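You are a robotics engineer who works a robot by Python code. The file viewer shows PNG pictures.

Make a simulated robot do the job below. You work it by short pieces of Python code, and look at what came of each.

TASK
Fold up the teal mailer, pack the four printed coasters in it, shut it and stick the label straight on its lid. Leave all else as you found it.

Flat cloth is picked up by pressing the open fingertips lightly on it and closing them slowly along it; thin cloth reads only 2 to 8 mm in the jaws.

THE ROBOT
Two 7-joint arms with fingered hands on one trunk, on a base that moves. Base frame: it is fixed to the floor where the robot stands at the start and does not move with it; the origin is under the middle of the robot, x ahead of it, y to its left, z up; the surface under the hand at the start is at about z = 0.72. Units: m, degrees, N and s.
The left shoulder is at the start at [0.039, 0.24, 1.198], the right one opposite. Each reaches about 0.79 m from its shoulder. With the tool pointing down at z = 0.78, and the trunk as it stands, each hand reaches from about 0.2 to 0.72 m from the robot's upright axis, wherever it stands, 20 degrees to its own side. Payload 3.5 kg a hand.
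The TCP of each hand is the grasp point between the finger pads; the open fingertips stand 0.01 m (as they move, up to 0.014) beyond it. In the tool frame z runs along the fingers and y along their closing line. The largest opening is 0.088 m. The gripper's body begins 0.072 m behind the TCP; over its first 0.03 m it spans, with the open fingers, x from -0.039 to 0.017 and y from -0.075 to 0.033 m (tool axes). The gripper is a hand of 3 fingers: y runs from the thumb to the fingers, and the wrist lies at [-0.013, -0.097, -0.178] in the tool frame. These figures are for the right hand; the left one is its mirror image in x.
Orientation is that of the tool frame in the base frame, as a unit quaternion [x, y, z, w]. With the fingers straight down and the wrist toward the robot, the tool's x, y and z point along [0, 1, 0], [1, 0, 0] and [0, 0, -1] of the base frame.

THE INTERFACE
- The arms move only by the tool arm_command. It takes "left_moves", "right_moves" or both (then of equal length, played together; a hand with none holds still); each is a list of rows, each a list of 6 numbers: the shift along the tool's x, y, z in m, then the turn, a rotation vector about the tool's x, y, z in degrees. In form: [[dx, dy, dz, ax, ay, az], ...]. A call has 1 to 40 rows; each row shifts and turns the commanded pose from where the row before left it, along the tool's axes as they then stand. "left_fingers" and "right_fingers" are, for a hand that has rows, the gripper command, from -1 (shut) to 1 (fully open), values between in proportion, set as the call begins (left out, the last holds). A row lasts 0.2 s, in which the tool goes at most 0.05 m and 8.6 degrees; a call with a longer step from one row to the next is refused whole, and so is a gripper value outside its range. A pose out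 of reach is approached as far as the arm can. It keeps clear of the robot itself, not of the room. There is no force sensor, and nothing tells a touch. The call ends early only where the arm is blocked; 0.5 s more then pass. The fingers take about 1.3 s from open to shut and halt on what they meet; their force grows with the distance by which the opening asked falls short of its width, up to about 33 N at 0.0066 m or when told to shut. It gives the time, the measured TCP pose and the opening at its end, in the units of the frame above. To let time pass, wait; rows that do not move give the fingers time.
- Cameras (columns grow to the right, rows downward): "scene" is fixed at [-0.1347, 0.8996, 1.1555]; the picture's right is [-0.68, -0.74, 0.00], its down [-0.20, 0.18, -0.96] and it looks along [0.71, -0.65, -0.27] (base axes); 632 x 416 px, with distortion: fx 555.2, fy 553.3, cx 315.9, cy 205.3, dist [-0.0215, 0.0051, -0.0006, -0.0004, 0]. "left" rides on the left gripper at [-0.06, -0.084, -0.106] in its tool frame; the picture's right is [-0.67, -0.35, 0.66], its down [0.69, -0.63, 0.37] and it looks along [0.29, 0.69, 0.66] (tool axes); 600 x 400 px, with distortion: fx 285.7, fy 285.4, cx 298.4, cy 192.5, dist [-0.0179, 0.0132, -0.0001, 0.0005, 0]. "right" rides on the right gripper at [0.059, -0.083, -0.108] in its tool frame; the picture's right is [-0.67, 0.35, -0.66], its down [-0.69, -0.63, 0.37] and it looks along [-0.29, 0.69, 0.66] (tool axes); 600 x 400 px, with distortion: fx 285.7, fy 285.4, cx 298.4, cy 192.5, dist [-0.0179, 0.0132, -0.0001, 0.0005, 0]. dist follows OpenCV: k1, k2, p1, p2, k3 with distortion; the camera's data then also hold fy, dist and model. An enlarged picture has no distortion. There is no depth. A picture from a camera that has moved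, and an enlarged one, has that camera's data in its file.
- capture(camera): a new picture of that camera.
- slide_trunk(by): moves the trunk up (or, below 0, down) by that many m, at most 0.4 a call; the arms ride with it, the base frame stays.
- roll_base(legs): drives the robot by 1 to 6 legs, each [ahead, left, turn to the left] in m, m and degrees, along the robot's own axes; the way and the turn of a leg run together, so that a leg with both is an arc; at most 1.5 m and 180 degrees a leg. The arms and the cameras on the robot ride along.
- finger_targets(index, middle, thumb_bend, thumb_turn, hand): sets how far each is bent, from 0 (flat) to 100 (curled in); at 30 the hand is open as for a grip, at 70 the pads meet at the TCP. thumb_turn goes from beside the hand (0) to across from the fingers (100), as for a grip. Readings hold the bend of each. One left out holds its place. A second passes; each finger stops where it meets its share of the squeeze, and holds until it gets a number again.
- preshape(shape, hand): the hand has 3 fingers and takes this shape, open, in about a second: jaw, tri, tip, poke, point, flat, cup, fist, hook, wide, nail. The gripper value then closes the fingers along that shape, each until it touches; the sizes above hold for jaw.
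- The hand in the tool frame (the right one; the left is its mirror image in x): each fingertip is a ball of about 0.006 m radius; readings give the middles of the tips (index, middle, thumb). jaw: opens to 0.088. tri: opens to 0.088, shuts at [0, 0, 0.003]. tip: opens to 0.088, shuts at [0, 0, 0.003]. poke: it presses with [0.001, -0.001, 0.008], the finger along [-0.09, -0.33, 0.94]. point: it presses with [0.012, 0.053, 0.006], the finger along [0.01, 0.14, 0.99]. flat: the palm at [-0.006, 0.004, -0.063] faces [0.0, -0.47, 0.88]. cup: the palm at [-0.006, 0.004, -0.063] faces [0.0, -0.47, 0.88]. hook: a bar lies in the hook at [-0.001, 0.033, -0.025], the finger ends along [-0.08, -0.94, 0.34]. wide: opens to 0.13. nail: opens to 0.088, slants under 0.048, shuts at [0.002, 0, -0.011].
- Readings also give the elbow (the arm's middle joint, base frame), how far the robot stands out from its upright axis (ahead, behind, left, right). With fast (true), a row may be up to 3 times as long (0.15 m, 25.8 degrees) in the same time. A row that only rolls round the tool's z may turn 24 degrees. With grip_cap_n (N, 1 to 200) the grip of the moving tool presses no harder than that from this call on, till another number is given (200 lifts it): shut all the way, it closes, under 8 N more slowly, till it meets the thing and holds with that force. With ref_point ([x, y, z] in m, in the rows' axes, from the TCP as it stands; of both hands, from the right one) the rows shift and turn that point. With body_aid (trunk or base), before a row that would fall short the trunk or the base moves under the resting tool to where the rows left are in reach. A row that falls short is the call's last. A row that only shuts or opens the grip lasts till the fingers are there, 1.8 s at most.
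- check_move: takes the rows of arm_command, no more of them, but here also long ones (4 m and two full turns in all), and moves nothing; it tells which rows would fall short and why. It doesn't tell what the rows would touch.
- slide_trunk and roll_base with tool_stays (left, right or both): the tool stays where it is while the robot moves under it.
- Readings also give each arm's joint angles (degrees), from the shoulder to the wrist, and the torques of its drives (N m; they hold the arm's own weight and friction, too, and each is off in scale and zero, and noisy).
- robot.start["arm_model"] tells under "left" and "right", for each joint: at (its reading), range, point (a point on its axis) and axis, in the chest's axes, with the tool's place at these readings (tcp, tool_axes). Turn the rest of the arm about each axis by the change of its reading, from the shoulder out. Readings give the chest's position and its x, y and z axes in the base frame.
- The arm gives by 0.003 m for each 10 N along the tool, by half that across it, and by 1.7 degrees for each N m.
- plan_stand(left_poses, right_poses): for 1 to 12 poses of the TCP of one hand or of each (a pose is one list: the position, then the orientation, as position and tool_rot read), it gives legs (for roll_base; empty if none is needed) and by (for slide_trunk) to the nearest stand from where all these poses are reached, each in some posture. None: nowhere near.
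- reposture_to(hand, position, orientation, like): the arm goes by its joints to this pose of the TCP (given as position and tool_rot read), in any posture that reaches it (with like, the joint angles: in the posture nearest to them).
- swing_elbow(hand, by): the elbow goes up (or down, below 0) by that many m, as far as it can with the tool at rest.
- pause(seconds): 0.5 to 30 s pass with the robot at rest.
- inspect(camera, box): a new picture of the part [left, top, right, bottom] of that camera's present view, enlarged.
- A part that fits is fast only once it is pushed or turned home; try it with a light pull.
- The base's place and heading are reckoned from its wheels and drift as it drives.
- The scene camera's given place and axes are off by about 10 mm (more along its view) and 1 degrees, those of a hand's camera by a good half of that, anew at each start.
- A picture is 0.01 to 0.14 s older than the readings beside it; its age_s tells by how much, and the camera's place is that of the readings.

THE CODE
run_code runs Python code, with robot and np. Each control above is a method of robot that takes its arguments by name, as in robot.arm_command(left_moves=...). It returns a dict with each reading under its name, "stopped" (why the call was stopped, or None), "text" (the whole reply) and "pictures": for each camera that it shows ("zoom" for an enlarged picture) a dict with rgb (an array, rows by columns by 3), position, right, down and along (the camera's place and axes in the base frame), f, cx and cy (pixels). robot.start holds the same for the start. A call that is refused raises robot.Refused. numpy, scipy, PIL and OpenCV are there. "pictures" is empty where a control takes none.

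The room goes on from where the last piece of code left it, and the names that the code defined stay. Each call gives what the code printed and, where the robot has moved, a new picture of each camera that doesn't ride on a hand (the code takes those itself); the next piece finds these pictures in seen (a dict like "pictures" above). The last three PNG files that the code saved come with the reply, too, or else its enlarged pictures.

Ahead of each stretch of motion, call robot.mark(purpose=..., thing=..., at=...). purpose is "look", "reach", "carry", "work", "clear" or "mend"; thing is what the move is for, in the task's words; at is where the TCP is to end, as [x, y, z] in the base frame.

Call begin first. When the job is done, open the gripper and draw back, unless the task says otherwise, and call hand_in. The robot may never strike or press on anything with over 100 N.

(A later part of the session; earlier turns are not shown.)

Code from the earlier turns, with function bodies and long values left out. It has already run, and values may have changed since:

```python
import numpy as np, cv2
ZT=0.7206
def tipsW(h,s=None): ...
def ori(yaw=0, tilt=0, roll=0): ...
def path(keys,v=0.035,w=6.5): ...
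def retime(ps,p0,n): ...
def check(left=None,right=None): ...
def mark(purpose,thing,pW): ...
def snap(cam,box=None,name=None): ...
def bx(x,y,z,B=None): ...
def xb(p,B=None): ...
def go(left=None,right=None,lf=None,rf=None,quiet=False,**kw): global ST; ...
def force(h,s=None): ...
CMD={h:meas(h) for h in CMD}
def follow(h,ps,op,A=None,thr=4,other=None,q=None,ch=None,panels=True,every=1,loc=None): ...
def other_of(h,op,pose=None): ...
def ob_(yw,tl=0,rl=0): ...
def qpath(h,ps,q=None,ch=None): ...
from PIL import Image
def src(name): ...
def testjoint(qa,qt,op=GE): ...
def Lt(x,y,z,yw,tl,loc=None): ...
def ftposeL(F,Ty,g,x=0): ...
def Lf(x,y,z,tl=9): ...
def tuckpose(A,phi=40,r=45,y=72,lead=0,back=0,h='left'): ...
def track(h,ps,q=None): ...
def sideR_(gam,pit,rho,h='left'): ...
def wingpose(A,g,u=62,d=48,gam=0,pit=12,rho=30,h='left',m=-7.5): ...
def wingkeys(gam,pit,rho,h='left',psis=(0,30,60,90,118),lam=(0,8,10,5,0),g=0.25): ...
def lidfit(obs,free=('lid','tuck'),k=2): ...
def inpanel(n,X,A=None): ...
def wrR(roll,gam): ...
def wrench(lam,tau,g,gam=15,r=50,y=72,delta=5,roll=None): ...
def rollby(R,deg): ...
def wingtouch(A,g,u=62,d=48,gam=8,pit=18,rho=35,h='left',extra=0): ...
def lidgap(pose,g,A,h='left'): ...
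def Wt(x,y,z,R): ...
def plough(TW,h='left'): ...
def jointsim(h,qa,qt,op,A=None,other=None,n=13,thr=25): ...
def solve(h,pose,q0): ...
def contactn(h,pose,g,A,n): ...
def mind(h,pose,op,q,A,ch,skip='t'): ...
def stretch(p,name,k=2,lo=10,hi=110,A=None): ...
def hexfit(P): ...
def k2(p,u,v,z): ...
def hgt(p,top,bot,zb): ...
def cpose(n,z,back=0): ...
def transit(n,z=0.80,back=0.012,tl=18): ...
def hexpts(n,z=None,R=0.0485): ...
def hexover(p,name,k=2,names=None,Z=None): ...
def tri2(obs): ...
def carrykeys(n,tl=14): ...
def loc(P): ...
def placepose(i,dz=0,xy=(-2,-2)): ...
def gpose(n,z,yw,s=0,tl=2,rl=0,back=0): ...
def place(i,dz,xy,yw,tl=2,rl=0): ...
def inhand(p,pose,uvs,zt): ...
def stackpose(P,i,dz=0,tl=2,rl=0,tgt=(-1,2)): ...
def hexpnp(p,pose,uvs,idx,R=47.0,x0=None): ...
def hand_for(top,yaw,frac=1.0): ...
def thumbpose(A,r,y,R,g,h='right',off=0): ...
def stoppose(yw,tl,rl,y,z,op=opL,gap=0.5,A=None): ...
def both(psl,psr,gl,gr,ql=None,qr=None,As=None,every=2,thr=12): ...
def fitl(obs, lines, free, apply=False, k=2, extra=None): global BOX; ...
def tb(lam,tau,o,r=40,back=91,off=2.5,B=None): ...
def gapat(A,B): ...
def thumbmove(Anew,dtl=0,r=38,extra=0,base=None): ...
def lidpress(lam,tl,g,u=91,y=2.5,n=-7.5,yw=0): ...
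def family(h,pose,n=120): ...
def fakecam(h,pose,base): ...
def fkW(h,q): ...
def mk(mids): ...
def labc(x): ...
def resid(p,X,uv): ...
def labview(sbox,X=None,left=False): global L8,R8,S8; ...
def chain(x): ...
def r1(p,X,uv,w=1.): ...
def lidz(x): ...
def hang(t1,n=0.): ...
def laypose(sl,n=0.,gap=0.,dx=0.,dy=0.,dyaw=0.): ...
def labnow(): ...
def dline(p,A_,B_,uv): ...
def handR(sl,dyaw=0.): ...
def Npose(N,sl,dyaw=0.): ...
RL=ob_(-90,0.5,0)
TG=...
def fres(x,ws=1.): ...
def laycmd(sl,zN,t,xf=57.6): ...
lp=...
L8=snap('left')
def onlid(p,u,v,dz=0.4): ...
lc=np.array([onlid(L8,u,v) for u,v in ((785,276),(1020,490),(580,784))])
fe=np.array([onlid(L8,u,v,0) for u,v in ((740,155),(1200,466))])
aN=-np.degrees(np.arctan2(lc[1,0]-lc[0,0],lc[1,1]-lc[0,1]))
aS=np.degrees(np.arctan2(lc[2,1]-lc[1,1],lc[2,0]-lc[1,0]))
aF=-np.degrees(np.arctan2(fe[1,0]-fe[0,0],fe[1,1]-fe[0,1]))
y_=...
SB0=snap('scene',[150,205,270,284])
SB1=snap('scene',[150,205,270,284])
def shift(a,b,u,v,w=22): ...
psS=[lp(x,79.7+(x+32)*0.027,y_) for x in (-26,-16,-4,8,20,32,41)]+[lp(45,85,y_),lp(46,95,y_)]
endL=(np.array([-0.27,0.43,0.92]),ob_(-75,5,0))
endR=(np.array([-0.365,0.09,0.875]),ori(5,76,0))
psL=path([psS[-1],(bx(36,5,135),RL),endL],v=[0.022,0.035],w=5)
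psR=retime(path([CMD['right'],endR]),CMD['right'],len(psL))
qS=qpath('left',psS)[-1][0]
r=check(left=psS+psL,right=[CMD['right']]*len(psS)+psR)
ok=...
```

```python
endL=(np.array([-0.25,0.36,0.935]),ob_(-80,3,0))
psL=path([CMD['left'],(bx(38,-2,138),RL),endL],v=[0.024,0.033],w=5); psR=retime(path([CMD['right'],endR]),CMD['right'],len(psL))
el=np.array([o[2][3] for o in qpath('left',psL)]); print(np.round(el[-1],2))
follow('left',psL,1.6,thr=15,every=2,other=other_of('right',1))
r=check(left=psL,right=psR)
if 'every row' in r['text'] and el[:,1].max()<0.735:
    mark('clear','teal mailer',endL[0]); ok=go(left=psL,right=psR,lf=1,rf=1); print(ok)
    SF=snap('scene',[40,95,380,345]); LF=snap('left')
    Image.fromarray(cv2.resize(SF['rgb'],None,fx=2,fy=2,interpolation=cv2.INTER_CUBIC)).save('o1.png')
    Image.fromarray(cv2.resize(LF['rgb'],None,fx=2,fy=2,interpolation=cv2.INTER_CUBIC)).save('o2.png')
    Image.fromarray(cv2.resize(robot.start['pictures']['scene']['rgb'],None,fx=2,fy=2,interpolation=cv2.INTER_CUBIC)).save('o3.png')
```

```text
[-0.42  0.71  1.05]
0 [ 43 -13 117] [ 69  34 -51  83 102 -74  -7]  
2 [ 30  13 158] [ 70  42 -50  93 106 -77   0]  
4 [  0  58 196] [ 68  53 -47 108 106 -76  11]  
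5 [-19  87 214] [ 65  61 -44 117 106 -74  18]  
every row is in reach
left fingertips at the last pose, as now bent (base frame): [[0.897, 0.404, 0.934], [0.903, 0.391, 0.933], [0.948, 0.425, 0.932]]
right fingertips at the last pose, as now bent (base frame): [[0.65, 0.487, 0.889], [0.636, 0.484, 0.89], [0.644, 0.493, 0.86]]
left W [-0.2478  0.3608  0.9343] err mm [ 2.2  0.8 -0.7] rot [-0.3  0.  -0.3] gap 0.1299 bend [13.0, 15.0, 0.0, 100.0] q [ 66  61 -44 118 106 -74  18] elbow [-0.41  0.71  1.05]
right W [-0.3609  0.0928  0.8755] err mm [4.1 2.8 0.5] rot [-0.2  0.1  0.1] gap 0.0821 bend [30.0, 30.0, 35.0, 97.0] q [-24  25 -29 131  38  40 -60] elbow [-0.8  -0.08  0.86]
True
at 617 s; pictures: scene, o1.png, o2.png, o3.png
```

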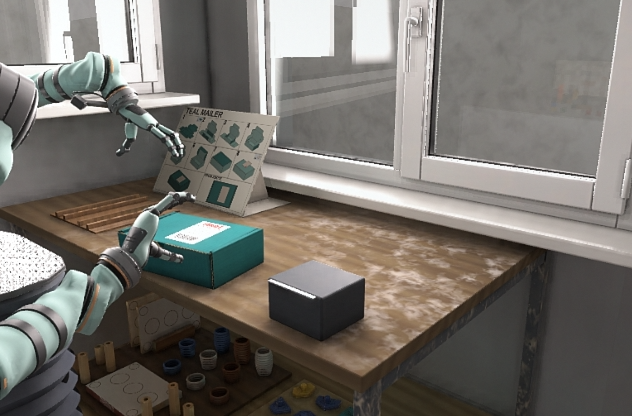

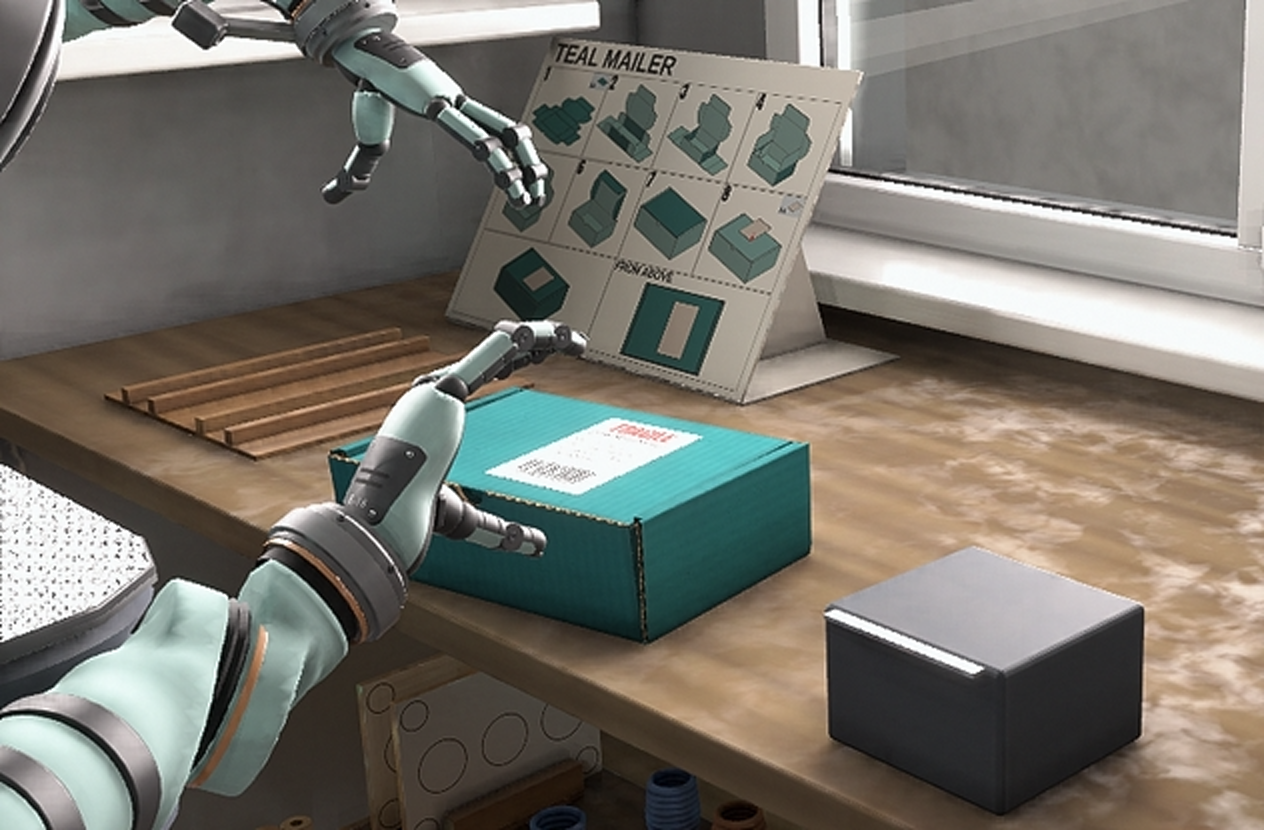

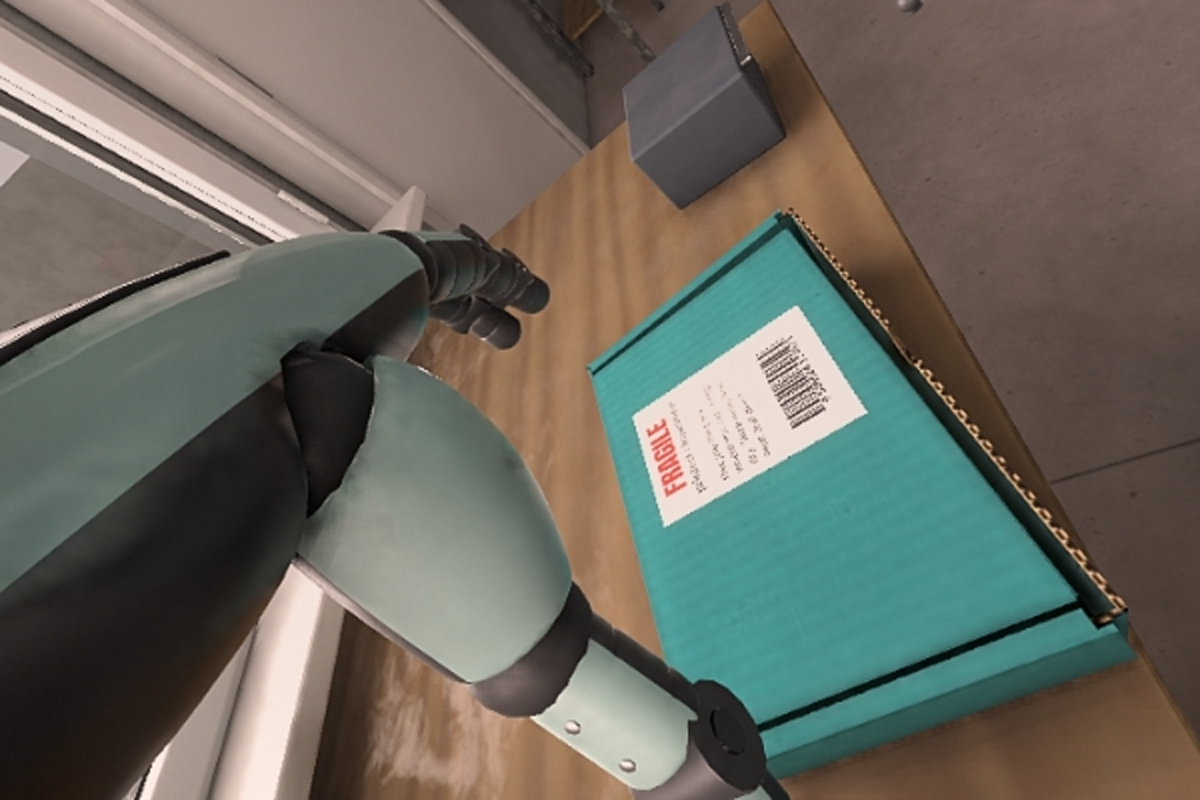

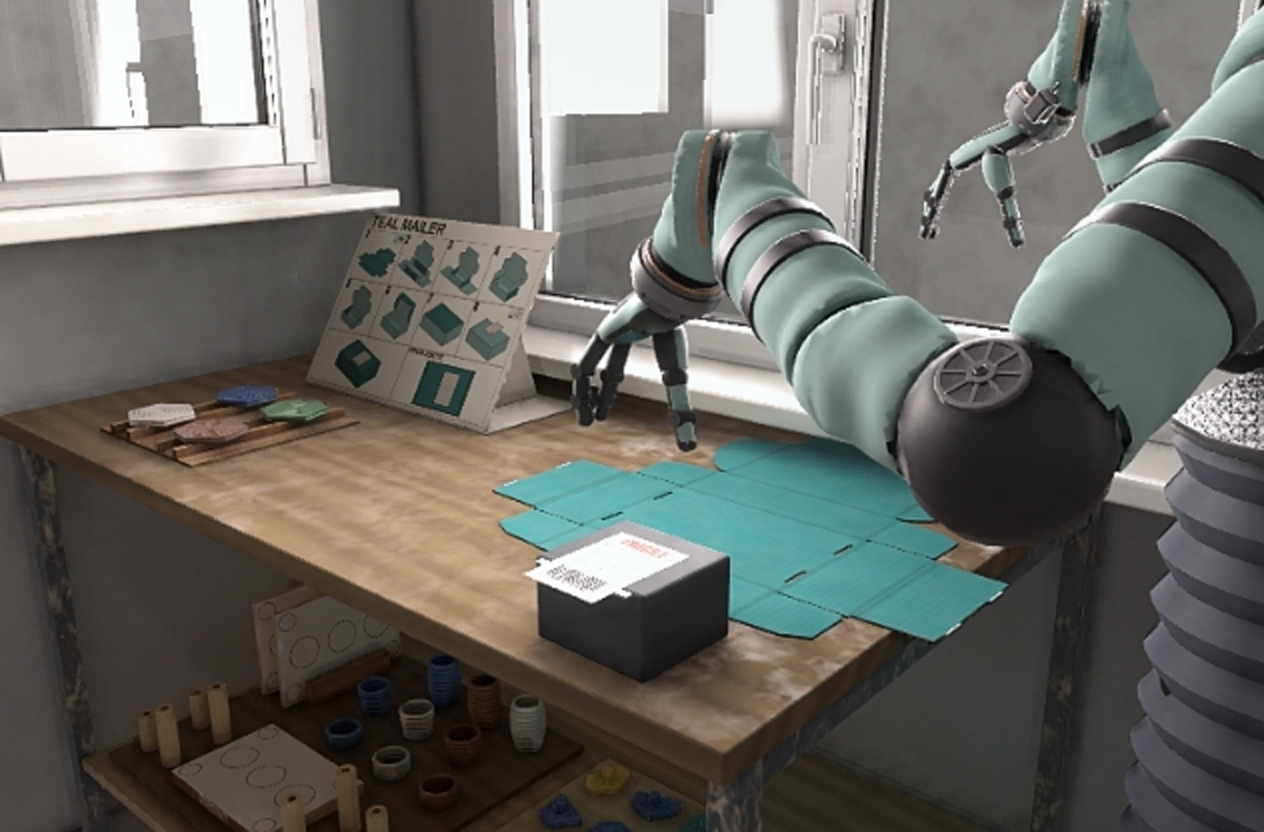

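```python
lab=np.array([onlid(LF,u,v) for u,v in ((632,414),(798,306),(867,413),(665,528))])
lid=np.array([onlid(LF,u,v,0) for u,v in ((594,376),(787,227),(1078,600),(760,724),(668,668))])
ang=lambda a,b,ref:(np.degrees(np.arctan2(b[1]-a[1],b[0]-a[0]))-ref+90)%180-90
aL=np.mean([ang(lab[1],lab[0],0),ang(lab[2],lab[3],0),ang(lab[1],lab[2],90),ang(lab[0],lab[3],90)])
aB=np.mean([ang(lid[1],lid[0],0),ang(lid[2],lid[3],0),ang(lid[1],lid[2],90),ang(lid[0],lid[4],90)])
cB=np.array([(lid[0,0]+lid[1,0])/4+(lid[2,0]+lid[4,0])/4,(lid[0,1]+lid[1,1]+lid[2,1]+lid[3,1])/4])
print('label vs lid angle',round(aL-aB,2),'centre',np.round(lab.mean(0)[:2]-cB,1))
now=snap('scene')['rgb']; st=robot.start['pictures']['scene']['rgb']
def sh(u,v,w=8):
    a=cv2.cvtColor(st,cv2.COLOR_RGB2GRAY); b=cv2.cvtColor(now,cv2.COLOR_RGB2GRAY)
    m=cv2.matchTemplate(b[v-w-8:v+w+8,u-w-8:u+w+8],a[v-w:v+w,u-w:u+w],cv2.TM_CCOEFF_NORMED); _,s_,_,l=cv2.minMaxLoc(m); return l[0]-8,l[1]-8,round(s_,2)
print('block',sh(320,336),'card',sh(222,193),sh(205,115),'rack',sh(92,230,6),'shelf',sh(205,362),sh(95,358))
print('tips',np.round(xb(tipsW('left'))).tolist(),np.round(xb(tipsW('right'))).tolist())
```

```text
label vs lid angle -1.36 centre [  0.2 -21.6]
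block (0, 0, 0.98) card (0, 0, 1.0) (0, 0, 1.0) rack (0, 0, 0.99) shelf (0, 0, 0.99) (0, 0, 0.98)
tips [[-10.0, 18.0, 231.0], [4.0, 20.0, 228.0], [-30.0, 158.0, 223.0]] [[-165.0, -151.0, 201.0], [-165.0, -164.0, 202.0], [-192.0, -153.0, 106.0]]
at 617 s; pictures: none, as the robot has not moved
```

Request:
hand_in()

```text
Handed in.
```

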